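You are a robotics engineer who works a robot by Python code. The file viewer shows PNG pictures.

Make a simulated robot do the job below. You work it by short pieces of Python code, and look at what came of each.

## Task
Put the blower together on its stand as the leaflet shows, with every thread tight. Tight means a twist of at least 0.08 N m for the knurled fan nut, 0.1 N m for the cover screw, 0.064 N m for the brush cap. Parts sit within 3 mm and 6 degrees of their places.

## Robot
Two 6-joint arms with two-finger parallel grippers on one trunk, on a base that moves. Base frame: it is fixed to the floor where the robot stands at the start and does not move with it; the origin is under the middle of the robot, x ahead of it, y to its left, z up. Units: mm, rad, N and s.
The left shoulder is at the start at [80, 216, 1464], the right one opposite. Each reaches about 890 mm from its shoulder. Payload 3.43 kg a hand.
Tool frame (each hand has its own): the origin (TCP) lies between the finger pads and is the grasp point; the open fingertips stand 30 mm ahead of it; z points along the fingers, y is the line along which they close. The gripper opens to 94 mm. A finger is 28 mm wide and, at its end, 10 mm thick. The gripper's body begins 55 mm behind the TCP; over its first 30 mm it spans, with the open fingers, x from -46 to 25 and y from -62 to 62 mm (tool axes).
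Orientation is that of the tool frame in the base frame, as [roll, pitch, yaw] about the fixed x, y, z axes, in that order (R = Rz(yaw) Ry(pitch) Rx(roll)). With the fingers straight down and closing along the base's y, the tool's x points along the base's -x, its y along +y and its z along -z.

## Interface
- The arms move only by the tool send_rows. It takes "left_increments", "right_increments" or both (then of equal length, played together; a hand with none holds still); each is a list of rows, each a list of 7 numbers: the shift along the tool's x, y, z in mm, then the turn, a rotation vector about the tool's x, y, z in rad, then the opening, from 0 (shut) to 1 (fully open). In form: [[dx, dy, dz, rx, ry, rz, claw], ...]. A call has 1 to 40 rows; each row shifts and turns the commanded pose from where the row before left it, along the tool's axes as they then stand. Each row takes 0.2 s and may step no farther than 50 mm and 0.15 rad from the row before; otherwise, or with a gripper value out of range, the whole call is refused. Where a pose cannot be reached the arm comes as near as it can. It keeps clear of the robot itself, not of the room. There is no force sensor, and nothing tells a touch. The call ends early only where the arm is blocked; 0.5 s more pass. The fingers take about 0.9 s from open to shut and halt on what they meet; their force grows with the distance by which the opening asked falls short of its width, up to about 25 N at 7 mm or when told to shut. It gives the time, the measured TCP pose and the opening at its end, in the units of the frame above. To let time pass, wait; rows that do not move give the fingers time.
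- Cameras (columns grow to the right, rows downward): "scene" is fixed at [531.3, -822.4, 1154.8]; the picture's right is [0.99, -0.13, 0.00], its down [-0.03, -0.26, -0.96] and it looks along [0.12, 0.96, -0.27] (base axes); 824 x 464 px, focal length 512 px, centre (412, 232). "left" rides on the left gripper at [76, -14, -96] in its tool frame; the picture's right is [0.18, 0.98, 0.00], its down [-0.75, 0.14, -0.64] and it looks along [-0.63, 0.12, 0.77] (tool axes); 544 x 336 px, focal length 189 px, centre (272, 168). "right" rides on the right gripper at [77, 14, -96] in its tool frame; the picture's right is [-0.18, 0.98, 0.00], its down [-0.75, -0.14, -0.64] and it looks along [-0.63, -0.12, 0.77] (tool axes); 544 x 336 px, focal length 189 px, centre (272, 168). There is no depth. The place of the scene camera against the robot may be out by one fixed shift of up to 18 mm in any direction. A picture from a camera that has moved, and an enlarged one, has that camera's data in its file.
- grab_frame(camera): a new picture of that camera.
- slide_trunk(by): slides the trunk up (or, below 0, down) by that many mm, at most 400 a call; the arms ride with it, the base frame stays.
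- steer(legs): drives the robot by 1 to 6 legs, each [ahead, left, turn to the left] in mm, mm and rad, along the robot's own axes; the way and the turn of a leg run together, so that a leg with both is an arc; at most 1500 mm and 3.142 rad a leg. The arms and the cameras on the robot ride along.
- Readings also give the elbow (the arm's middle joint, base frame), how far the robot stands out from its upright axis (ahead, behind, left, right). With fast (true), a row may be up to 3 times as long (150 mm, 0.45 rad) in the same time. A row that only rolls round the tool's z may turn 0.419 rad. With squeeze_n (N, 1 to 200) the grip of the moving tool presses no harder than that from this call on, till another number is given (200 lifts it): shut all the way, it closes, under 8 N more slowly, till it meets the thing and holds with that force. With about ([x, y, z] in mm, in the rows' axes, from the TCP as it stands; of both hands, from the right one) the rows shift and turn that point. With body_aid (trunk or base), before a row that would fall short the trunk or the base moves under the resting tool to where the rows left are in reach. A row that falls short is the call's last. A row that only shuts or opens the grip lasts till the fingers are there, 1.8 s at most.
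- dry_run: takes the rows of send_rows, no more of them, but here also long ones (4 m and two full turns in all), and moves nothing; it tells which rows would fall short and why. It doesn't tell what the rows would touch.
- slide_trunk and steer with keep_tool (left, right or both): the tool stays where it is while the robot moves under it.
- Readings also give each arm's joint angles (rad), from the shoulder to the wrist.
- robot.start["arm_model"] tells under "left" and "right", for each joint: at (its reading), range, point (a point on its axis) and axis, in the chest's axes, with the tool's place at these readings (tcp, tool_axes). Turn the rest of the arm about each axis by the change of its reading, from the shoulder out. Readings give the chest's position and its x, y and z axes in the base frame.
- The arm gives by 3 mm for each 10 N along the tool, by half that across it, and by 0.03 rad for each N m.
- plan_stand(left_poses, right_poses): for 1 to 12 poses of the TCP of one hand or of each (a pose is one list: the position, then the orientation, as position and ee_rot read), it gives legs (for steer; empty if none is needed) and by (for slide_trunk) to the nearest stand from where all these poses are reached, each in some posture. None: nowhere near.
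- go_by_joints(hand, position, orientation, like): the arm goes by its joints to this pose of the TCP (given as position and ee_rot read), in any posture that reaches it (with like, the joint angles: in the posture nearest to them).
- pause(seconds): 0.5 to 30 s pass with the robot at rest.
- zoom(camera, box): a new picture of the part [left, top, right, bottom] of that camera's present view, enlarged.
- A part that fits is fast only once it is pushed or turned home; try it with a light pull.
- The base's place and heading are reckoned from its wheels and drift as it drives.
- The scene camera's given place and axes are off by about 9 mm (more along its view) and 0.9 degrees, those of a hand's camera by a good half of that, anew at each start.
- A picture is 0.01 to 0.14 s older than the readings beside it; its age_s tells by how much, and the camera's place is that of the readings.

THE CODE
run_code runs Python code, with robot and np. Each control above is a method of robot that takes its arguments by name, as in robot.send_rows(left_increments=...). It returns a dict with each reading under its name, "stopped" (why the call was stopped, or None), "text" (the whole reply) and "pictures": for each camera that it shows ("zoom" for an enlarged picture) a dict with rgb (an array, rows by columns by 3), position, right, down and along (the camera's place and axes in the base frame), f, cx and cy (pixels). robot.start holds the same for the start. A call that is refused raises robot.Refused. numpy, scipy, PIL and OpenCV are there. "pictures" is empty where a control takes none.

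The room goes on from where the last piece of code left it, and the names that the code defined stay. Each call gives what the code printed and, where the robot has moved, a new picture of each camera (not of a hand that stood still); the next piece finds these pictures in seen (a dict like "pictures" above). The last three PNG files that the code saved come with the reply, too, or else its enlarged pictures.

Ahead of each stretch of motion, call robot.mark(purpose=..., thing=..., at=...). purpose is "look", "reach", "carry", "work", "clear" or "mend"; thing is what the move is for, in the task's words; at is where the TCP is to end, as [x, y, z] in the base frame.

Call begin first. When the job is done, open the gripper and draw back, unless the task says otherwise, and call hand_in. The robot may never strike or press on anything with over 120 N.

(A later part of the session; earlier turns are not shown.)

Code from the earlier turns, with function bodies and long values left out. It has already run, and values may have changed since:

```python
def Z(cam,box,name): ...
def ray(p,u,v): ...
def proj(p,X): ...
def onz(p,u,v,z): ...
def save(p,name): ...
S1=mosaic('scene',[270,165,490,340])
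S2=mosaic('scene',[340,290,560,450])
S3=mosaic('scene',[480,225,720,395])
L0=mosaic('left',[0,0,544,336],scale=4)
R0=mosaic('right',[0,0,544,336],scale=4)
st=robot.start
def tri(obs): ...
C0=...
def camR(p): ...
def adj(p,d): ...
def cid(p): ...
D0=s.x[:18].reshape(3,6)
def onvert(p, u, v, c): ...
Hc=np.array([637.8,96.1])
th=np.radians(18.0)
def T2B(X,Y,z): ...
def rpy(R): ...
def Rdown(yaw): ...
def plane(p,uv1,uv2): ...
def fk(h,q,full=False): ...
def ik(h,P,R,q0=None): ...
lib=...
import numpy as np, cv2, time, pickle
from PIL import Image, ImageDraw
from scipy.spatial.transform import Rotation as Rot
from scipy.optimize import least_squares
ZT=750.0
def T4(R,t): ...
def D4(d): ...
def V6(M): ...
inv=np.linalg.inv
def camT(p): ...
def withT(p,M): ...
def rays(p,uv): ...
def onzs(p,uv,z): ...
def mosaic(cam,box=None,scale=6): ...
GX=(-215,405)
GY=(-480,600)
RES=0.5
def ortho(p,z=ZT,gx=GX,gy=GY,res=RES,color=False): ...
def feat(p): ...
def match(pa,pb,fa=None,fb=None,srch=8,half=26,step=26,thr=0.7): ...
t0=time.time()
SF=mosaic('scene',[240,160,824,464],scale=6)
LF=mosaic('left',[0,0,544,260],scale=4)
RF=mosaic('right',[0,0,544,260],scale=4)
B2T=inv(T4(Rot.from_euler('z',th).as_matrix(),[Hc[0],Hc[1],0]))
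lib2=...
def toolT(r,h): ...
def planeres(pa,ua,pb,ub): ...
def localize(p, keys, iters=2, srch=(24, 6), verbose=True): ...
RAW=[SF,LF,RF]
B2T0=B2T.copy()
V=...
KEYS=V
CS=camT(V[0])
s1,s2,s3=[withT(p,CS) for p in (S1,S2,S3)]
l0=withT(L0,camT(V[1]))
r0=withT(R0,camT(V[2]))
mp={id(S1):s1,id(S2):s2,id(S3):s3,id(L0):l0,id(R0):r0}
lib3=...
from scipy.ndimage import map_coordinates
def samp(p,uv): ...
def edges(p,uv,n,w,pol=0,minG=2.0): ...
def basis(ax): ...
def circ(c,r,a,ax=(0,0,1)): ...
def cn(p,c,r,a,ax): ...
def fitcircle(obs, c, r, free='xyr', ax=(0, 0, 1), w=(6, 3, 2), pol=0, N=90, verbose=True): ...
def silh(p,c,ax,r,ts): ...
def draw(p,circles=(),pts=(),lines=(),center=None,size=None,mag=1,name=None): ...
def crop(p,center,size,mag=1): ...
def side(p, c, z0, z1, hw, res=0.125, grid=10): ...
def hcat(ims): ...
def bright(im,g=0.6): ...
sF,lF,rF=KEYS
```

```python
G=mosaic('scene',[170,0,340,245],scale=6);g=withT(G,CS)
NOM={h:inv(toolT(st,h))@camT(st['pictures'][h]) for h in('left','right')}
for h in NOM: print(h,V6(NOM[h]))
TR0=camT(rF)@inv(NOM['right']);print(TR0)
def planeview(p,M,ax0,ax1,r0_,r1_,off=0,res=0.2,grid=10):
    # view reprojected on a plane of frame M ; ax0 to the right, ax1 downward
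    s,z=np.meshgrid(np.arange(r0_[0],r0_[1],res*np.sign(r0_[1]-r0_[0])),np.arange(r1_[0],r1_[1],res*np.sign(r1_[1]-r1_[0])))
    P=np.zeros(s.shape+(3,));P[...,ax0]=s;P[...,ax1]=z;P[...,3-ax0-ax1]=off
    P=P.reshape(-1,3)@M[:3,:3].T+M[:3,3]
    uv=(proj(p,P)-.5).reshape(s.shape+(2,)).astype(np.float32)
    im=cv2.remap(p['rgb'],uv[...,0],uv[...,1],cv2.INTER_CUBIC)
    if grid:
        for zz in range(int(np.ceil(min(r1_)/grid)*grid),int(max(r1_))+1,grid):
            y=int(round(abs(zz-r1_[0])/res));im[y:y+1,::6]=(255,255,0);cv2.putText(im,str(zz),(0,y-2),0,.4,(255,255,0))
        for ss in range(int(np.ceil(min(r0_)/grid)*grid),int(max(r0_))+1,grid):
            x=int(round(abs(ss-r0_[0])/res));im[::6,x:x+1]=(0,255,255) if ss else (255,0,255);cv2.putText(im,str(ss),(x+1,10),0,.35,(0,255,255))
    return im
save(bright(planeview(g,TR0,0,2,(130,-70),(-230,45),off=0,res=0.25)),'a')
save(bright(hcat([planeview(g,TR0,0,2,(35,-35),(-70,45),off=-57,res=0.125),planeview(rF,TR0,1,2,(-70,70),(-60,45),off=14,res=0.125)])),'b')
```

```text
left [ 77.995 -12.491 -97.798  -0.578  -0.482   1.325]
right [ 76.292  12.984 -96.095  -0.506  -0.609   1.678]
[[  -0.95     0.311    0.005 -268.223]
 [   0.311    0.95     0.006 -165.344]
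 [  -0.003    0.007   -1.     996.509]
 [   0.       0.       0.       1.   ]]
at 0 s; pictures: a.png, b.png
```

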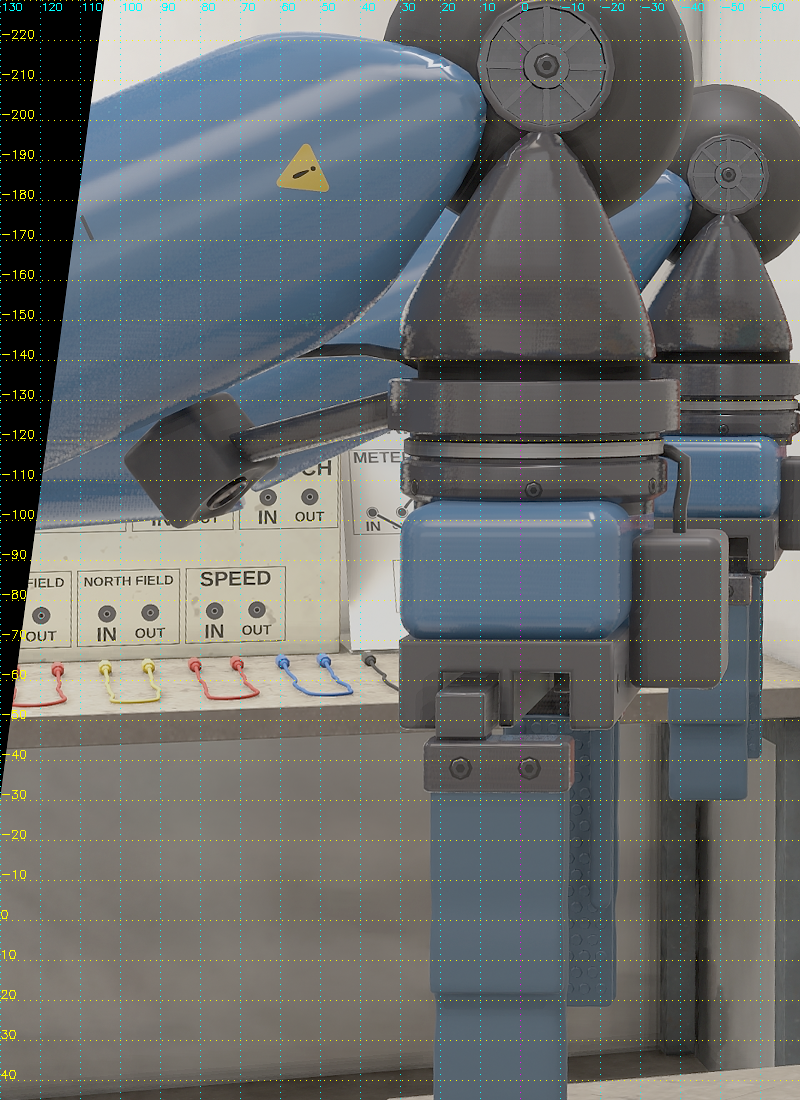

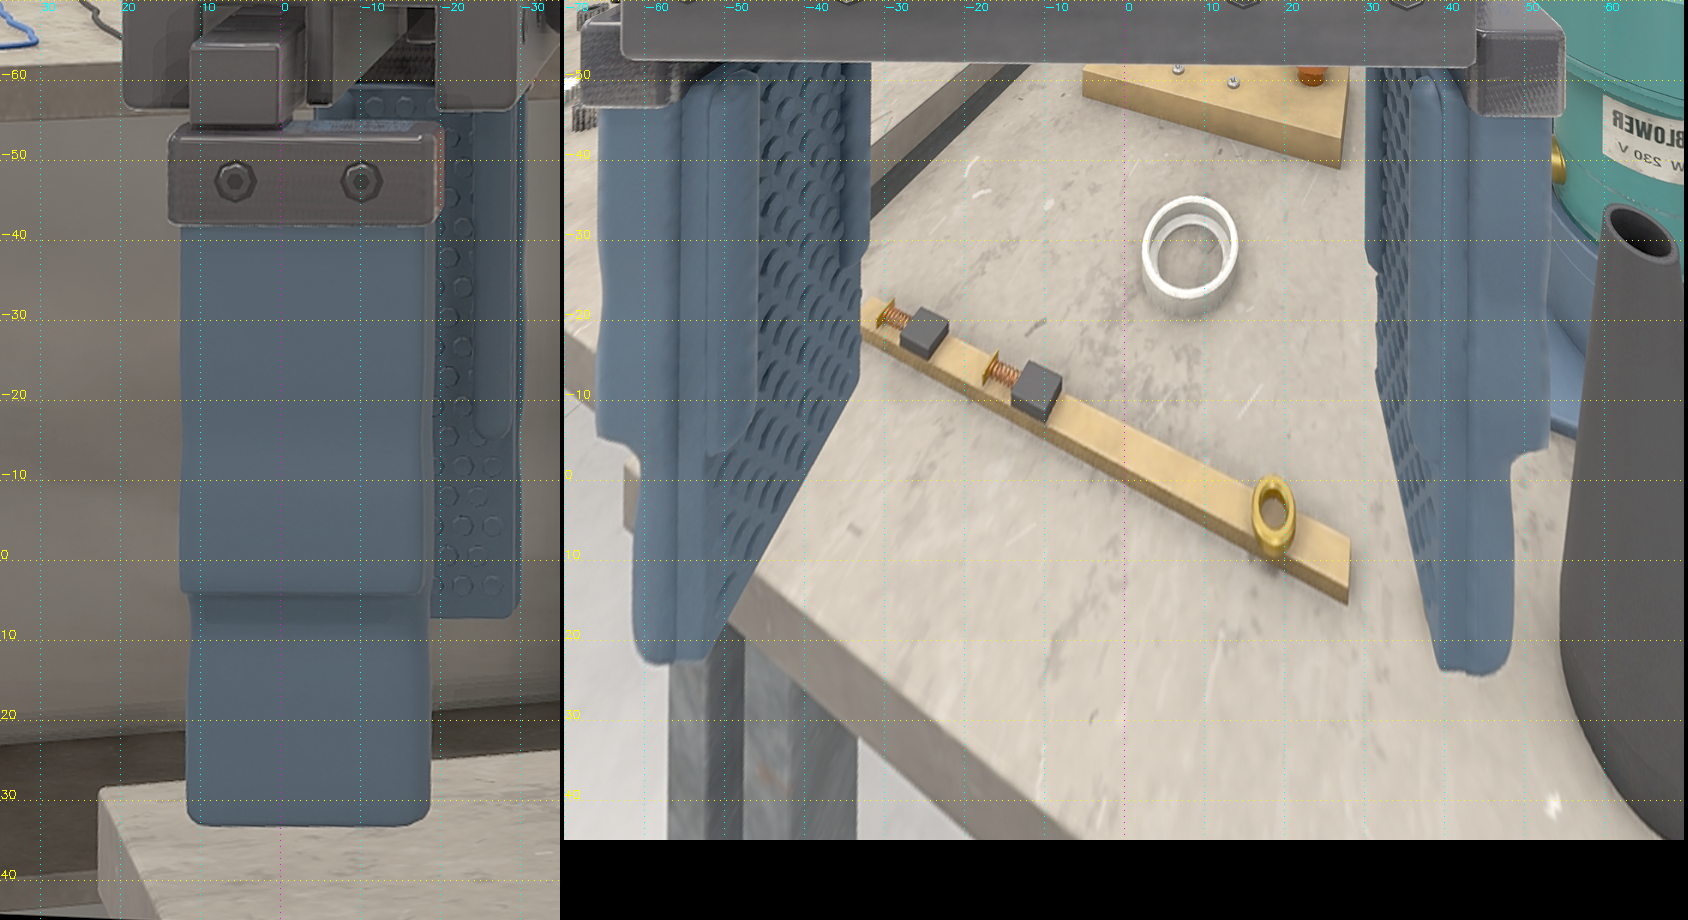

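```python
lib4=r'''
from scipy.spatial.transform import Slerp
from scipy.ndimage import gaussian_filter1d
def RZ(d): return Rot.from_euler('z',d,degrees=True).as_matrix()
def RY(d): return Rot.from_euler('y',d,degrees=True).as_matrix()
def RX(d): return Rot.from_euler('x',d,degrees=True).as_matrix()
R0_=np.diag([-1.,1,-1])
def pose(x,y,z,yaw=0,tilt=0,roll=0):
    # fingers down, leaning forward by tilt toward heading yaw, then rolled about tool z (clockwise from above positive)
    return T4(RZ(yaw)@RY(-tilt)@R0_@RZ(roll),[x,y,z])
def tr(x=0,y=0,z=0): return T4(np.eye(3),[x,y,z])
def desc(M):
    z=M[:3,2];x=M[:3,0]
    return 'p=%s zaxis=%s yaw=%.2f'%(M[:3,3].round(2),z.round(4),np.degrees(np.arctan2(-M[0,1],M[1,1])))
def path(M0,g0,wps,v=42.,w=0.13,blend=1.0):
    # wps: list of (pose,grip[,speed factor]); returns poses per row, corners rounded, eased at both ends
    Ms=[M0]+[a[0] for a in wps];gs=[g0]+[a[1] for a in wps];t=[0.]
    for i,a in enumerate(wps):
        k=a[2] if len(a)>2 else 1.
        d=V6(inv(Ms[i])@Ms[i+1]);ang=np.linalg.norm(d[3:])
        pure=np.linalg.norm(d[3:5])<1e-6 and np.linalg.norm(d[:3])<1e-6
        t.append(t[-1]+max(np.linalg.norm(d[:3])/(v*k),ang/((0.38 if pure else w)*k),0.3))
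    sg=0.55*blend;pad=2.2*sg
    n=max(1,int(np.ceil(t[-1]+2*pad-0.5)));sub=20
    tt=np.linspace(-pad,t[-1]+pad,n*sub+1);tc=np.clip(tt,0,t[-1])
    P=np.stack([np.interp(tc,t,[M[k,3] for M in Ms]) for k in range(3)],1);G=np.interp(tc,t,gs)
    Q=Slerp(t,Rot.from_matrix([M[:3,:3] for M in Ms]))(tc).as_quat()
    for i in range(1,len(Q)):
        if Q[i]@Q[i-1]<0: Q[i]*=-1
    if sg>0:
        s=sg/(tt[1]-tt[0]);P,Q,G=[gaussian_filter1d(a,s,axis=0,mode='nearest',truncate=2.2) for a in (P,Q,G)]
    out=[(T4(Rot.from_quat(Q[i]).as_matrix(),P[i]),float(np.clip(G[i],0,1))) for i in range(sub,len(tt),sub)]
    out[-1]=(Ms[-1],gs[-1]);return out
def torows(M0,pl):
    rows=[]
    for M,g in pl:
        rows.append([float(a) for a in V6(inv(M0)@M)]+[float(g)]);M0=M
    return rows
def handpts(g):
    # sample points (x,y,z,radius) of the hand in the tool frame
    o=g*47.;P=[]
    for s in (1,-1):
        for x in (-10,0,10):
            for z in (26,16,6): P.append((x,s*(o+5),z,5))
            for z in (-4,-18,-32,-46): P.append((x*.85,s*(o+7),z,7.5))
    for y in (-52,-26,0,26,52):
        for x in (-15,15):
            for z in (-65,-85,-100): P.append((x,y,z,11))
    for y in (-20,0,20):
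        for z in (-70,-88): P.append((-36,y,z,11))
    for z in (-120,-150): P.append((0,0,z,37))
    P.append((0,0,-205,44))
    for y in (-14,14): P.append((87,y,-108,21));P.append((55,y,-120,12))
    return np.array(P,float)
def armpts(h,q,CH):
    p,R,J=fk(h,q,True);P=[]
    for a,b,r0,r1 in ((J[1],J[3],55,52),(J[3],J[4],52,50),(J[4],J[5],46,36)):
        for s in np.linspace(0,1,7): P.append(np.r_[a+(b-a)*s,r0+(r1-r0)*s])
    P=np.array(P);P[:,:3]=P[:,:3]@CH[:3,:3].T+CH[:3,3];return P
def xf(M,P):
    Q=np.array(P,float);Q[...,:3]=Q[...,:3]@M[:3,:3].T+M[:3,3];return Q
def sdf(o,P):
    if o[0]=='c':
        _,x,y,r,z0,z1=o;d=np.stack([np.hypot(P[:,0]-x,P[:,1]-y)-r,abs(P[:,2]-(z0+z1)/2)-(z1-z0)/2],1)
    elif o[0]=='t':
        _,x,y,r0,r1,z0,z1=o;d=np.stack([abs(np.hypot(P[:,0]-x,P[:,1]-y)-(r0+r1)/2)-(r1-r0)/2,abs(P[:,2]-(z0+z1)/2)-(z1-z0)/2],1)
    else:
        lo=np.array(o[1]);hi=np.array(o[2]);d=abs(P[:,:3]-(lo+hi)/2)-(hi-lo)/2
    return np.linalg.norm(np.maximum(d,0),axis=1)+np.minimum(d.max(1),0)-P[:,3]
def chest(): return BT@T4(np.array(last['chest axes']).T,last['chest position'])
def check(h,pl,CH=None,q=None,held=None,skip=(),other=True,verbose=True,lim=25):
    CH=chest() if CH is None else CH;q=np.array(last[h+'_joint angles']) if q is None else q
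    best={};bad=[];o='left' if h=='right' else 'right';qs=[]
    if other is True: OP=np.vstack([xf(cur[o],handpts(grip[o])),armpts(o,np.array(last[o+'_joint angles']),CH)])
    else: OP=other
    for i,(M,g) in enumerate(pl):
        L=inv(CH)@M;q,e=ik(h,L[:3,3],L[:3,:3],q);qs.append(q)
        if e>0.7: bad.append((i,round(e,1)))
        sets={'hand':xf(M,handpts(g)),'arm':armpts(h,q,CH)}
        if held is not None: sets['held']=xf(M,held)
        for sn,P in sets.items():
            for k,ob in OBS.items():
                if k in skip: continue
                d=sdf(ob,P).min()
                if d<best.get((sn,k),(lim,))[0]: best[(sn,k)]=(round(float(d),1),i)
            if OP is not None and OP is not False:
                d=(np.linalg.norm(P[:,None,:3]-OP[None,:,:3],axis=2)-P[:,None,3]-OP[None,:,3]).min()
                if d<best.get((sn,'other'),(lim+30,))[0]: best[(sn,'other')]=(round(float(d),1),i)
    qs=np.array(qs)
    if verbose: print(h,'rows',len(pl),'unreach',bad,'q_end',q.round(2),'maxdq',np.abs(np.diff(qs,axis=0)).max().round(2) if len(qs)>1 else 0,'\n  near',best)
    return len(bad)==0,best,qs
def upd(r):
    global last
    last={**last,**{k:v for k,v in r.items() if k not in('pictures','text')}}
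    if r.get('stopped'): print('STOPPED',r['stopped'],r['text'])
def run(h,pl,**kw):
    rows=torows(cur[h],pl)
    for i in range(0,len(rows),40):
        r=robot.send_rows(**{h+'_increments':rows[i:i+40]},**kw);upd(r)
        if r['stopped']:
            cur[h]=BT@toolT(last,h);return r
    cur[h]=pl[-1][0].copy();grip[h]=pl[-1][1]
    print('t',last['time_s'],h,'read',desc(BT@toolT(last,h)),'w',last[h+'_grip_width']);return r
def plan(h,wps,**kw): return path(cur[h],grip[h],wps,**kw)
def mark(purpose,thing,M):
    P=M[:3,3] if np.ndim(M)==2 else np.array(M,float)
    robot.mark(purpose=purpose,thing=thing,at=[round(float(a),1) for a in xf(inv(BT),P)])
'''
open('lib4.py','w').write(lib4);exec(lib4)
OBS={'table':('b',(-207,-2000,720),(400,585,750)),'wall':('b',(398,-2000,0),(600,2000,2500)),
'rim':('t',0,0,65.5,70,915,968),'floor':('c',0,0,70,912,922),'tube':('c',0,0,37,750,915),'cup':('c',0,0,45,750,812),
'lug1':('c',-68,39.3,10,945,968),'lug2':('c',-0.5,-78,10,945,968),'lug3':('c',67.7,39.5,10,945,968),
'outlet':('b',(-68,40,925),(-28,112,966)),'handle':('b',(30,-12,820),(115,12,922)),'posts':('b',(70,-25,750),(98,25,856)),'plate0':('b',(-61,-61,750),(122,62,756)),
'holders':('b',(-12,-47,820),(12,47,844)),
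'nozzle':('c',-128.5,-47,21,750,914),'armature':('c',101.5,-195.7,18,750,905),'block':('b',(47,-389,750),(135,-164,774)),
'stator':('c',310,-186,30,750,810),'fan':('c',289,-48,55,750,772),'cover':('c',258.6,-355.8,88,750,778),
'box':('b',(196,132,750),(400,460,840)),'leaflet':('b',(200,140,840),(400,460,1090)),'nut':('c',-129.6,-107.4,9,750,772),'strip':('b',(-140,-408,750),(-128,-142,758))}
last={k:v for k,v in st.items() if k not in('pictures','text','arm_model')}
BT=B2T0.copy();grip={'left':1.,'right':1.}
XH={'right':inv(tr(-4.3,-7.5,0.7))@NOM['right'],'left':NOM['left'].copy()}
cur={h:BT@toolT(last,h) for h in grip}
def CHs(X,Y,psi,z): return T4(RZ(psi),[X,Y,z])
def zr(h,M,X,Y,psi,q=None):
    ok=[]
    for z in range(1000,1509,20):
        L=inv(CHs(X,Y,psi,z+8))@M
        if ik(h,L[:3,3],L[:3,:3],q)[1]<0.5: ok.append(z+8)
    return (min(ok),max(ok)) if ok else None
S=(-428,-85,15)
for nm,h,M in [('stator',"right",pose(310,-186,826,8,12)),('stator up','right',pose(0,0,1060,41,12)),('stator in','right',pose(0,0,955,41,12)),
 ('ring','right',pose(-48,-247,781,8)),('ring up','right',pose(0,0,1015,41)),('arm','right',pose(102,-196,898,11,15)),('arm up','right',pose(0,0,1128,41,15)),('arm up20','right',pose(0,0,1128,41,20)),
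 ('fan','right',pose(289,-48,784,20)),('cover','right',pose(259,-356,790,0)),('cover up','right',pose(0,0,1025,41)),('spacer','right',pose(-134,-173,788,0)),('nut','right',pose(-130,-107,788,0)),
 ('plate','left',pose(43,166,781,0)),('washer','left',pose(131,240,780,0)),('bearing','left',pose(-160,237,781,0)),('l up','left',pose(0,0,1015,-20)),('grille','left',pose(-2,404,783,0))]:
    print(nm,zr(h,M,*S))
```

```text
stator (1088, 1388)
stator up (1468, 1508)
stator in (1348, 1508)
ring (1248, 1508)
ring up (1488, 1508)
arm (1288, 1508)
arm up (1508, 1508)
arm up20 (1488, 1508)
fan (1068, 1248)
cover (1168, 1388)
cover up (1488, 1508)
spacer (1248, 1508)
nut (1268, 1508)
plate (1228, 1488)
washer (1168, 1388)
bearing (1248, 1508)
l up (1468, 1508)
grille (1208, 1468)
at 0 s; pictures: none, as the robot has not moved
```

```python
CH0=chest();CHA=CHs(*S,CH0[2,3])
goal=pose(250,-194,1010,8,12)
g0=CH0@inv(CHA)@goal;print(desc(g0))
pl=plan('right',[(g0,0.85)])
ok,b,qs=check('right',pl)
D=inv(CH0)@CHA;ang=np.arctan2(D[1,0],D[0,0])
Vm=lambda a:np.array([[np.sin(a)/a,-(1-np.cos(a))/a],[(1-np.cos(a))/a,np.sin(a)/a]])
leg=np.linalg.solve(Vm(ang),D[:2,3]);print(leg,ang)
for s_ in np.linspace(0.1,1,10):
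    C=CH0@T4(RZ(np.degrees(ang*s_)),np.r_[Vm(ang*s_)@leg*s_,0])
    r_=check('right',[(C@inv(CH0)@g0,.85)],CH=C,q=qs[-1],other=False,verbose=False,lim=70)[1]
    l_=check('left',[(C@inv(CH0)@cur['left'],1)],CH=C,other=False,verbose=False,lim=70)[1]
    print(C[:2,3].round(0),r_,l_)
print(robot.dry_run(right_increments=torows(cur['right'],pl))['text'])
```

```text
p=[-127.72 -354.55 1009.87] zaxis=[ 0.188 -0.088 -0.978] yaw=-25.00
right rows 8 unreach [] q_end [ 0.12  0.46  0.    1.41 -0.   -1.65  0.  ] maxdq 0.11 
  near {}
[ 216.799 -188.158] 0.5759586714290377
[-621.   82.] {} {}
[-605.   59.] {} {}
[-586.   37.] {} {}
[-567.   15.] {} {}
[-546.   -5.] {} {}
[-525.  -23.] {} {}
[-502.  -41.] {} {}
[-478.  -57.] {} {}
[-453.  -72.] {} {}
[-428.  -85.] {} {}
every row is in reach
at 0 s; pictures: scene
```

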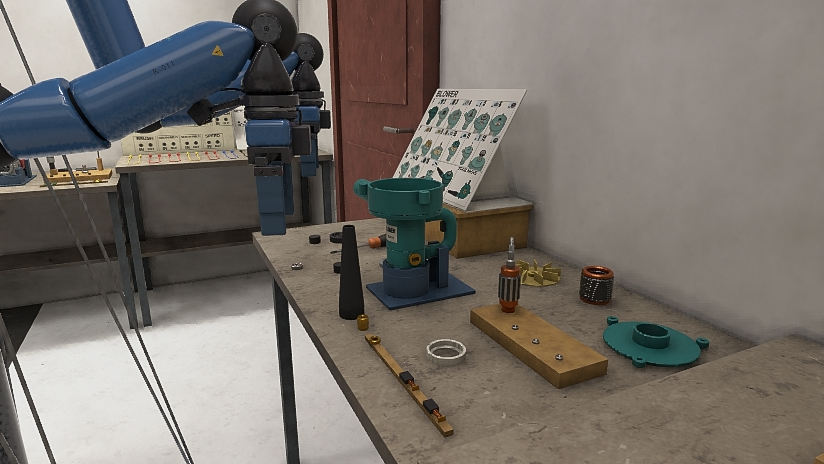

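```python
LOG=[]
def look(h,scale=3,keys=None,srch=(24,6),box=(0,0,544,260),setcur=True,add=False):
    p=mosaic(h,box,scale);raw=camT(p)
    q=localize(withT(p,cur[h]@XH[h]),keys or KEYS,srch=srch)
    if q is None: return withT(p,cur[h]@XH[h])
    Tn=camT(q)@inv(XH[h]);d=V6(inv(cur[h])@Tn)
    LOG.append(dict(h=h,stand=STAND,C=camT(q),raw=raw,read=toolT(last,h),q=last[h+'_joint angles'],chest=last['chest position'],n=q['n'],t=last['time_s']))
    print(h,'seen',desc(Tn),'diff(tool)',d[:3].round(2),d[3:].round(4))
    if setcur: cur[h]=Tn
    if add: KEYS.append(q)
    return q
STAND=0
for h,p,raw in(('left',lF,LF),('right',rF,RF)):
    LOG.append(dict(h=h,stand=0,C=camT(p),raw=camT(raw),read=toolT(last,h),q=last[h+'_joint angles'],chest=last['chest position'],n=500,t=0))
mark('reach','stator',pose(310,-186,826))
r=run('right',pl)
print(r['text'])
r1=look('right',scale=4)
save(r1,'a')
```

```text
t 2.1 right read p=[-128.41 -356.05 1008.3 ] zaxis=[ 0.185 -0.091 -0.978] yaw=-25.02 w 79.9
time_s: 2.1
left_position: [453.9, 273.2, 998.7]
left_ee_rot: [3.14, 0.001, 3.141]
left_grip_width: 93.9
left_joint angles: [0.154, 0.101, 0.0, 1.897, 0.0, -1.998, -0.154]
left_elbow: [154.7, 227.8, 1106.9]
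right_position: [625.7, -282.2, 1008.3]
right_ee_rot: [-3.137, 0.208, 3.02]
right_grip_width: 79.9
right_joint angles: [0.119, 0.456, 0.0, 1.408, -0.003, -1.656, 0.002]
right_elbow: [272.5, -240.1, 1153.1]
right joints allow a turn about the tool's z of: [2.967, -2.967]
trunk travel left (down, up): [-795.0, 45.0]
robot x, y, heading: [-0.6, -2.4, -0.001]
stands out: [660.0, 332.0, 336.0, 338.0]
chest position: [-1.0, 0.4, 1463.0]
chest axes: [[1.0, 0.0, 0.0], [0.0, 1.0, -0.0001], [0.0, 0.0001, 1.0]]
loc n 556 med 0.033 sd [0.01 0.01 0.02]
right seen p=[-124.71 -365.18 1006.29] zaxis=[ 0.191 -0.085 -0.978] yaw=-24.98 diff(tool) [-6.32 -8.36  5.01] [-0.004 -0.002  0.001]
at 2 s; pictures: scene, right
```

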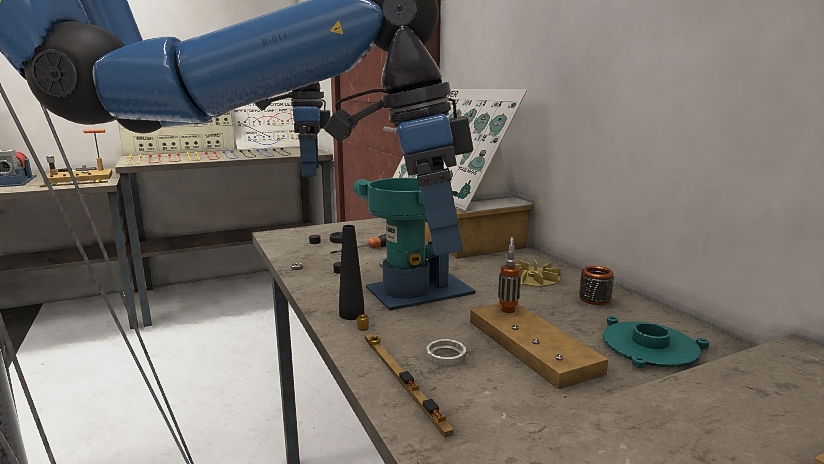

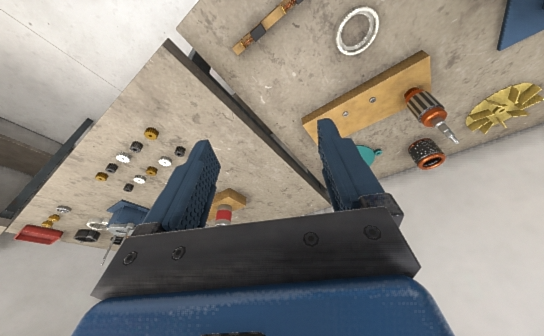

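```python
G1=withT(mosaic('scene',[330,0,500,265],scale=6),CS);KEYS.append(r1);C1=camT(r1)
mark('reach','stator',pose(310,-186,826))
ch_before=chest()
rel={h:inv(ch_before)@cur[h] for h in cur}
r=robot.steer(legs=[[float(leg[0]),float(leg[1]),float(ang)]]);upd(r);print(r['text'])
STAND=1
for h in cur: cur[h]=chest()@rel[h]
r2=look('right',scale=4,srch=(60,8,6))
```

```text
time_s: 4.9
left_position: [487.5, 360.7, 999.5]
left_ee_rot: [-3.142, 0.001, -2.56]
left_grip_width: 93.9
left_joint angles: [0.154, 0.101, 0.0, 1.897, 0.0, -1.998, -0.154]
left_elbow: [262.8, 153.8, 1108.2]
right_position: [938.2, -9.0, 1010.2]
right_ee_rot: [-3.137, 0.21, -2.679]
right_grip_width: 79.9
right_joint angles: [0.119, 0.454, 0.0, 1.41, -0.005, -1.656, 0.003]
right_elbow: [620.8, -168.2, 1156.6]
trunk travel left (down, up): [-795.0, 45.0]
robot x, y, heading: [262.7, -119.9, 0.583]
stands out: [659.0, 400.0, 340.0, 376.0]
chest position: [259.3, -117.1, 1462.6]
chest axes: [[0.8357, 0.5491, 0.0008], [-0.5491, 0.8357, -0.0005], [-0.0009, 0.0, 1.0]]
loc n 238 med 0.046 sd [0.04 0.09 0.03]
right seen p=[ 261.74 -192.79 1006.84] zaxis=[ 0.208  0.034 -0.978] yaw=8.47 diff(tool) [-0.95  5.75 -0.11] [ 0.    -0.001 -0.003]
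at 5 s; pictures: scene, right, left, 224_zoom.png, 225_zoom.png, 226_zoom.png
```

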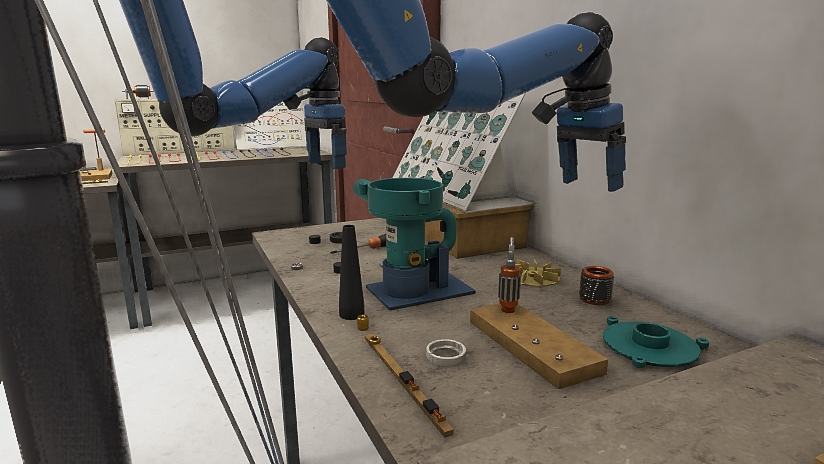

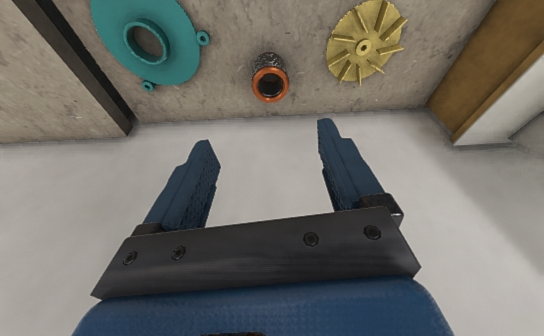

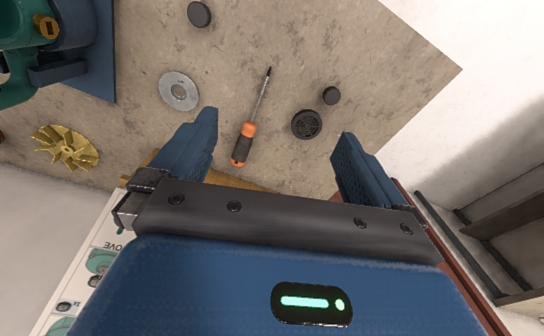

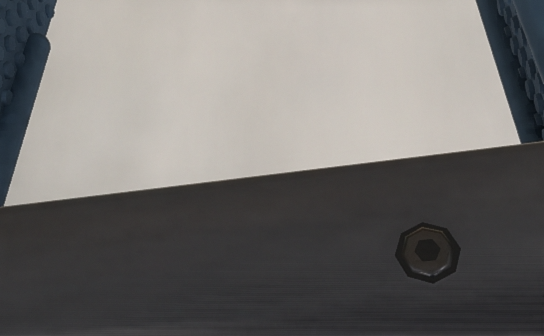

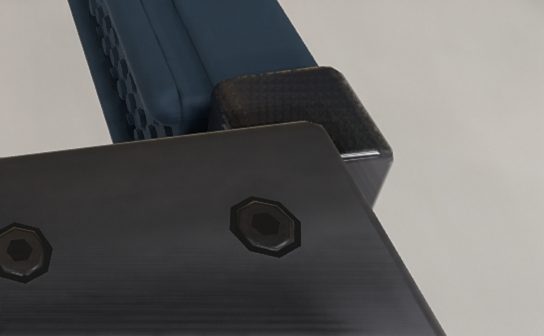

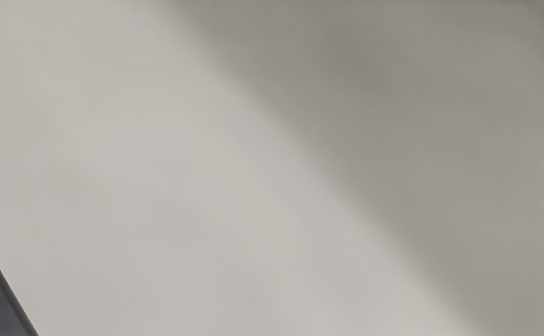

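```python
KEYS.append(r2);C2=camT(r2)
l2=look('left',scale=4,srch=(60,8,6));KEYS.append(l2)
G2=withT(mosaic('scene',[520,70,655,205],scale=6),CS)
GL2=withT(mosaic('scene',[270,90,400,170],scale=6),CS)
T2=C2@inv(XH['right']);T1=C1@inv(XH['right']);T0=camT(rF)@inv(XH['right'])
save(bright(hcat([planeview(G2,T2,1,2,(70,-70),(-110,45),off=25,res=0.2),planeview(r2,T2,1,2,(70,-70),(-110,45),off=25,res=0.2)])),'a')
save(bright(hcat([planeview(G2,T2,1,2,(70,-70),(-60,45),off=14,res=0.2),planeview(r2,T2,1,2,(70,-70),(-60,45),off=14,res=0.2)])),'b')
save(bright(hcat([planeview(g,T0,0,2,(35,-35),(-70,45),off=-57,res=0.2),planeview(G1,T1,0,2,(35,-35),(-70,45),off=-50,res=0.2),planeview(G2,T2,0,2,(35,-35),(-70,45),off=-50,res=0.2)])),'c')
```

```text
loc n 1025 med 0.035 sd [0.01 0.01 0.01]
left seen p=[ -57.17  301.08 1003.26] zaxis=[-0.004 -0.013 -1.   ] yaw=15.93 diff(tool) [-2.52  3.33 -4.49] [ 0.013  0.009 -0.011]
at 5 s; pictures: a.png, b.png, c.png
```

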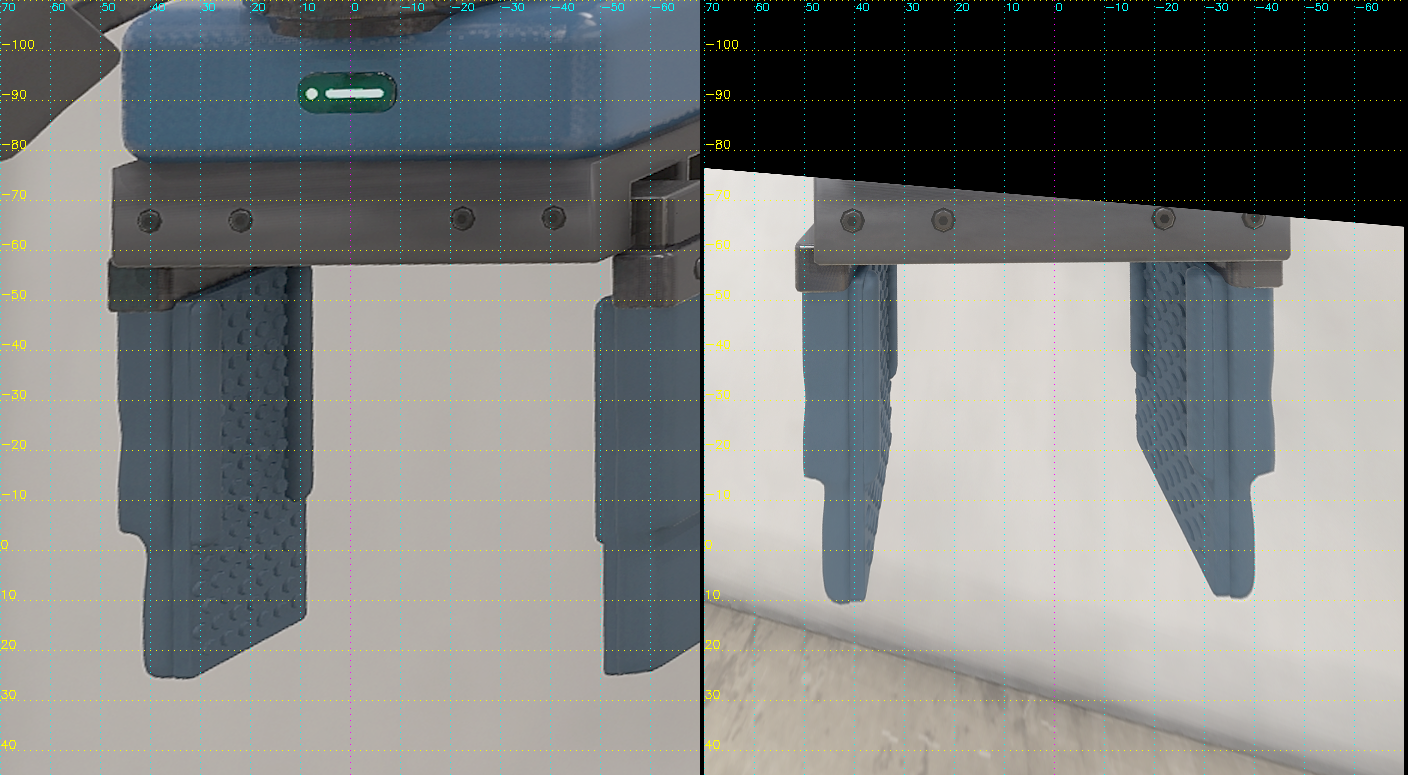

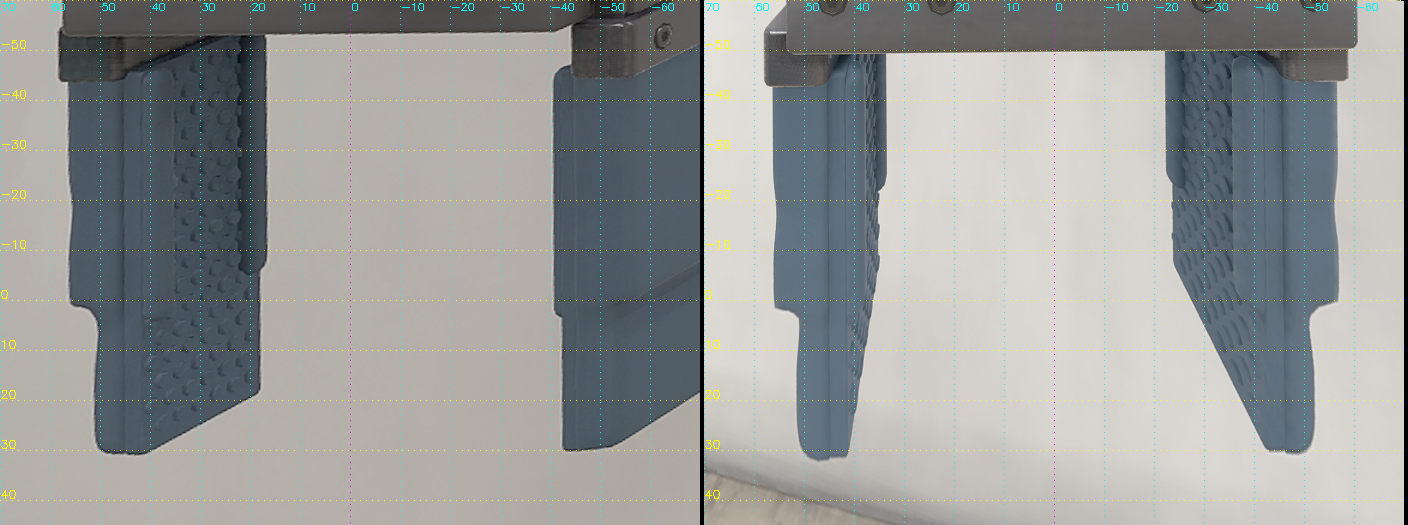

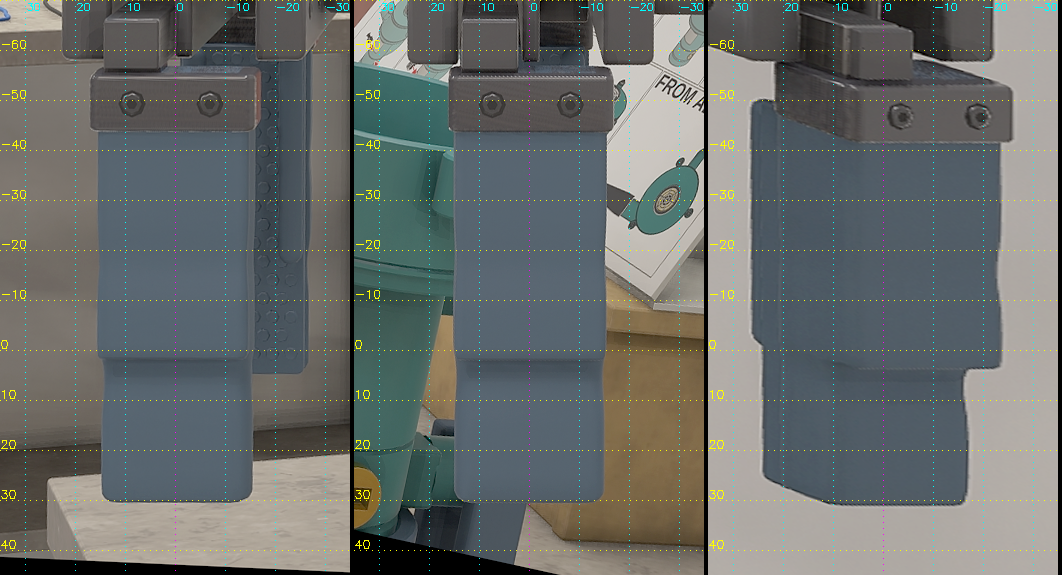

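```python
def pv2ray(p,M,ax0,ax1,r0_,r1_,off,res,uv):
    P=np.zeros(3);P[ax0]=r0_[0]+np.sign(r0_[1]-r0_[0])*res*uv[0];P[ax1]=r1_[0]+np.sign(r1_[1]-r1_[0])*res*uv[1];P[3-ax0-ax1]=off
    return (p,proj(p,xf(M,P)))
SCR=[]
for a_,b_ in zip([(149,220),(240.5,220),(462.5,218),(554,217.5)],[(148,220.5),(239.5,220),(459,218),(550,217.5)]):
    X,res=tri([pv2ray(G2,T2,1,2,(70,-70),(-110,45),25,.2,a_),pv2ray(r2,T2,1,2,(70,-70),(-110,45),25,.2,b_)])
    SCR.append(xf(inv(T2),X));print(SCR[-1],res)
TL2=camT(l2)@inv(XH['left'])
save(bright(hcat([planeview(GL2,TL2,1,2,(70,-70),(-90,45),off=25,res=0.2),planeview(l2,TL2,1,2,(70,-70),(-90,45),off=25,res=0.2)])),'a')
```

```text
[ 24.8    40.435 -65.865] [0.071 0.071]
[ 24.783  22.101 -65.905] [0.022 0.022]
[ 24.557 -22.129 -66.207] [0.043 0.043]
[ 24.57  -40.454 -66.313] [0.042 0.042]
at 5 s; pictures: a.png
```

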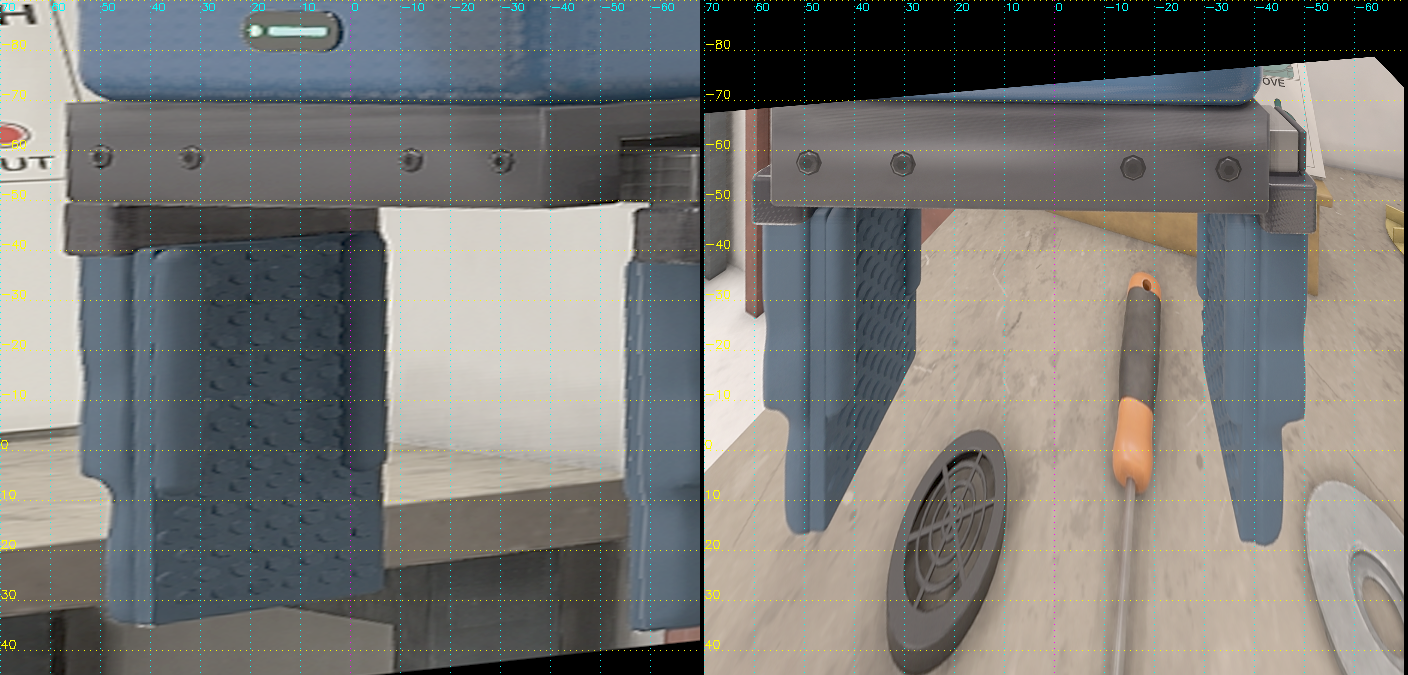

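```python
SL=[]
for a_,b_ in zip([(100,157),(191,157.5),(410,160),(501,161)],[(104,162.5),(198,164),(428,167.5),(523,169)]):
    X,res=tri([pv2ray(GL2,TL2,1,2,(70,-70),(-90,45),25,.2,a_),pv2ray(l2,TL2,1,2,(70,-70),(-90,45),25,.2,b_)])
    SL.append(X);print(xf(inv(TL2),X),res)
FE={'left':xf(inv(camT(l2)),np.array(SL)),'right':xf(inv(XH['right']),np.array(SCR))}
FR=xf(inv(XH['right']),np.array([[0,-50,-40],[-0.05,-50,25],[0,-50,30.2]]))
lib5=r'''
def calib(verbose=True,use=None):
    global XH,BT,LAM,ST
    L=[l for l in LOG if l['n']>=60 and not l.get('skip')];ss=sorted({l['stand'] for l in L})
    S0={s:[l['C']@inv(XH[l['h']])@inv(l['read']) for l in L if l['stand']==s][0] for s in ss}
    def un(x):
        X={'left':XH['left']@D4(x[0:6]),'right':XH['right']@D4(x[6:12])}
        return X,{s:S0[s]@D4(x[15+6*i:21+6*i]) for i,s in enumerate(ss)},1+x[12]
    def f(x,show=False):
        X,S,lam=un(x);r=[]
        for l in L:
            Tt=l['C']@inv(X[l['h']]);Rd=l['read'].copy();Rd[:3,3]=(Rd[:3,3]-[700,0,900])*lam+[700,0,900]
            d=V6(inv(S[l['stand']]@Rd)@Tt);r+=list(d/[.8,.8,.8,.002,.002,.002])
            if show: print(l['h'],l['stand'],l['t'],d[:3].round(2),(d[3:]*1000).round(1))
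        for h in X:
            P=xf(X[h],FE[h]);M=np.array([[x[13]+24.7,y,x[14]-66.1] for y in(40.44,22.11,-22.11,-40.44)])
            r+=list(((P-M)/(0.07 if h=='right' else 0.12)).ravel())
        P=xf(X['right'],FR);r+=[P[0,0]/.2,P[1,0]/.2,(P[2,2]-30)/.2]
        for s in ss: r+=list(S[s][2,:2]/0.002)
        return np.array(r)
    s=least_squares(f,np.zeros(15+6*len(ss)),x_scale='jac')
    if verbose: f(s.x,True)
    X,ST,LAM=un(s.x)
    for h in X:
        cur[h]=cur[h]@XH[h]@inv(X[h])
        if verbose: print(h,'change',V6(X[h]@inv(XH[h])).round(4))
    XH=X
    if STAND in ST: BT=ST[STAND].copy()
    if verbose: print('scale',LAM,'screw',s.x[13:15])
'''
open('lib5.py','w').write(lib5);exec(lib5)
calib()
print(chest())
TL2=camT(l2)@inv(XH['left']);T2=C2@inv(XH['right'])
save(bright(hcat([planeview(l2,TL2,1,2,(70,-70),(-20,45),off=14,res=0.2),planeview(r2,T2,1,2,(70,-70),(-20,45),off=14,res=0.2)])),'a')
```

```text
[ 26.591  47.295 -58.748] [0.039 0.039]
[ 26.768  28.894 -58.638] [0.076 0.076]
[ 27.14  -15.482 -58.203] [0.029 0.029]
[ 27.196 -33.687 -57.988] [0.053 0.053]
left 0 0 [ 0.4   0.7  -0.09] [1.3 0.5 0.9]
right 0 0 [-0.18 -0.64  0.84] [-0.3 -0.5  1. ]
right 0 2.1 [-0.37 -0.03 -0.69] [-1.5 -0.  -0.4]
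right 1 4.9 [ 0.29  0.51 -0.03] [-0.6  0.   0.3]
left 1 4.9 [-0.22 -0.54 -0.03] [ 0.7 -0.6 -0.4]
left change [-1.795 -7.209 -7.982  0.011  0.01  -0.007]
right change [-0.173  0.351 -0.525 -0.006 -0.002  0.004]
scale 1.0237335214760912 screw [-0.081 -0.453]
[[   0.964   -0.267   -0.001 -422.881]
 [   0.267    0.964    0.     -86.666]
 [   0.001   -0.001    1.    1455.696]
 [   0.       0.       0.       1.   ]]
at 5 s; pictures: a.png
```

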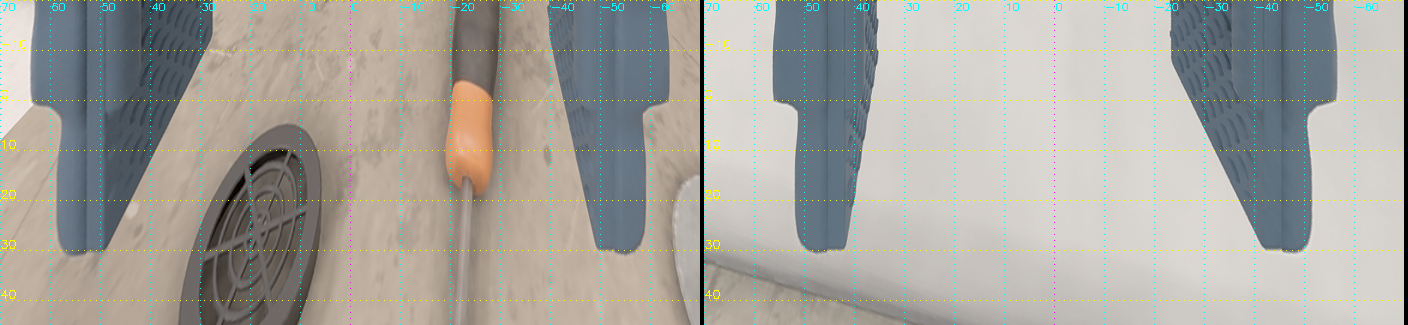

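```python
def rescale(lam,Znew):
    global ZT,CS,FR,BT,OBS
    O=np.array([0,0,ZT]);O2=np.array([0,0,Znew])
    sp=lambda P:O2+(np.array(P,float)-O)/lam
    def sT(M): M=M.copy();M[:3,3]=sp(M[:3,3]);return M
    done=set()
    for k,v in list(globals().items()):
        if isinstance(v,dict) and 'along' in v and any(v is q for q in ALLP) and id(v) not in done:
            v['position']=sp(v['position']);v.pop('feat',None);done.add(id(v))
    CS=sT(CS)
    for l in LOG: l['C']=sT(l['C'])
    for h in XH:
        C=sT(cur[h]@XH[h]);X=XH[h].copy();X[:3,3]=(X[:3,3]-[0,0,30])/lam+[0,0,30];XH[h]=X;cur[h]=C@inv(X);FE[h]=FE[h]/lam
    FR=FR/lam
    for k,o in OBS.items():
        zz=lambda z:Znew+(z-ZT)/lam
        if o[0]=='c': OBS[k]=('c',o[1]/lam,o[2]/lam,o[3]/lam,zz(o[4]),zz(o[5]))
        elif o[0]=='t': OBS[k]=('t',o[1]/lam,o[2]/lam,o[3]/lam,o[4]/lam,zz(o[5]),zz(o[6]))
        else: OBS[k]=('b',tuple(sp(o[1])),tuple(sp(o[2])))
    ZT=Znew
ALLP=[sF,lF,rF,s1,s2,s3,l0,r0,r1,r2,l2,g,G1,G2,GL2]
assert all(any(k is q for q in ALLP) for k in KEYS)
rescale(LAM,760.0)
lib5=lib5.replace('24.7','24.1').replace('66.1','64.4').replace('40.44','39.5').replace('22.11','21.6').replace('(P[2,2]-30)/.2','(P[2,2]-29.7)/.2')
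exec(lib5);calib();print(chest());print(V6(XH['left']),V6(XH['right']))
stt=fitcircle([(sF,(0,360)),(r2,(0,360))],[301,-180.5,818.5],20,'xyzr',w=(12,6,3))
save(hcat([draw(p,[(stt[:3],stt[3]),((stt[0],stt[1],810),28.8),((stt[0],stt[1],760),25.5)],center=(301,-181,795),size=280,mag=2) for p in (sF,r2)]),'a')
```

```text
left 0 0 [ 0.39  0.69 -0.09] [1.3 0.5 0.9]
right 0 0 [-0.21 -0.64  0.82] [-0.2 -0.5  1. ]
right 0 2.1 [-0.33 -0.03 -0.68] [-1.5 -0.  -0.4]
right 1 4.9 [ 0.3   0.49 -0.04] [-0.6  0.   0.3]
left 1 4.9 [-0.24 -0.52 -0.03] [ 0.7 -0.6 -0.4]
left change [ 0.    -0.001 -0.302  0.    -0.    -0.   ]
right change [ 0.001  0.002 -0.302 -0.    -0.    -0.   ]
scale 0.9999421864020093 screw [-0.049 -0.216]
[[   0.964   -0.267   -0.001 -423.677]
 [   0.267    0.964    0.     -84.079]
 [   0.001   -0.001    1.    1462.781]
 [   0.       0.       0.       1.   ]]
[  73.431  -18.73  -103.789   -0.563   -0.479    1.316] [ 78.649  20.024 -94.66   -0.511  -0.606   1.684]
circle [ 304.78 -178.95  816.06   19.43] n 140 med 0.13
at 5 s; pictures: a.png
```

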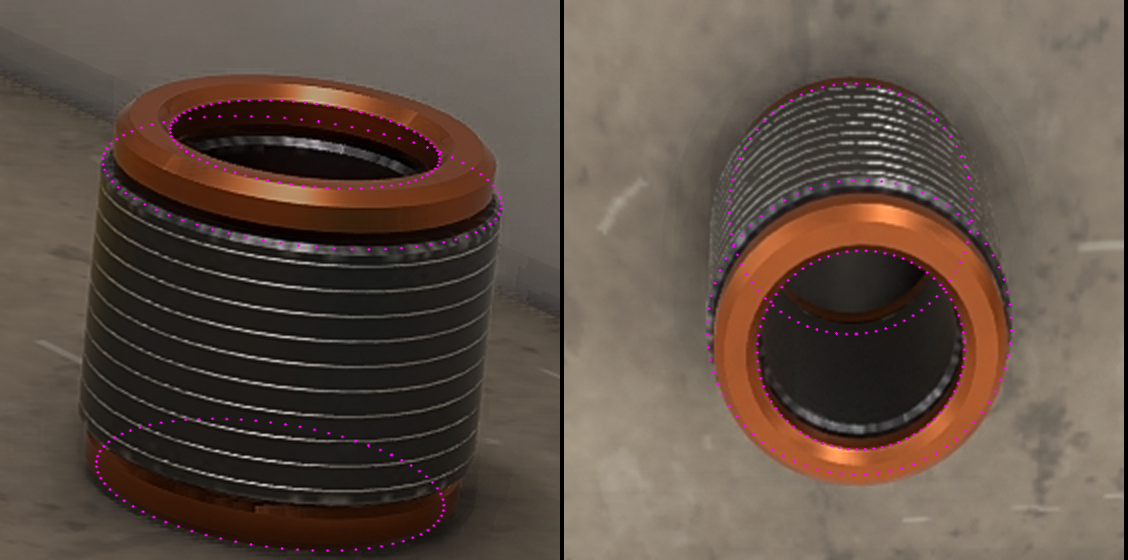

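```python
rim=fitcircle([(sF,(0,360)),(lF,(180,350)),(rF,(170,340)),(r1,(180,300))],[0,0,972.6],64,'xyzr',w=(3,2))
for nm,c,obs in(('lug1',(-66.3,38.4),[sF,lF,rF]),('lug2',(-.5,-76),[sF,lF]),('lug3',(66,38.6),[sF,rF])):
    fitcircle([(p,(0,360)) for p in obs],[*c,972.6],3.2,'xyzr',w=(4,2),N=40)
cs=[((0,0,972.6),64),((0,0,972.6),68.3),((0,0,928),64),((0,0,928),34)]
save(bright(hcat([draw(lF,cs,center=(-10,0,950),size=(520,420),mag=1.4),draw(rF,cs,center=(-20,-10,950),size=(640,420),mag=1.4)])),'a')
save(bright(draw(l2,cs,center=(0,30,880),size=(700,620),mag=1.3)),'b')
```

```text
circle [ -0.34  -0.01 972.38  63.76] n 193 med 0.23
circle [-66.29  38.39 972.7    2.82] n 103 med 0.42
circle [ -0.45 -75.93 972.7    2.37] n 73 med 0.44
circle [ 66.13  38.65 972.81   3.05] n 52 med 0.22
at 5 s; pictures: a.png, b.png
```

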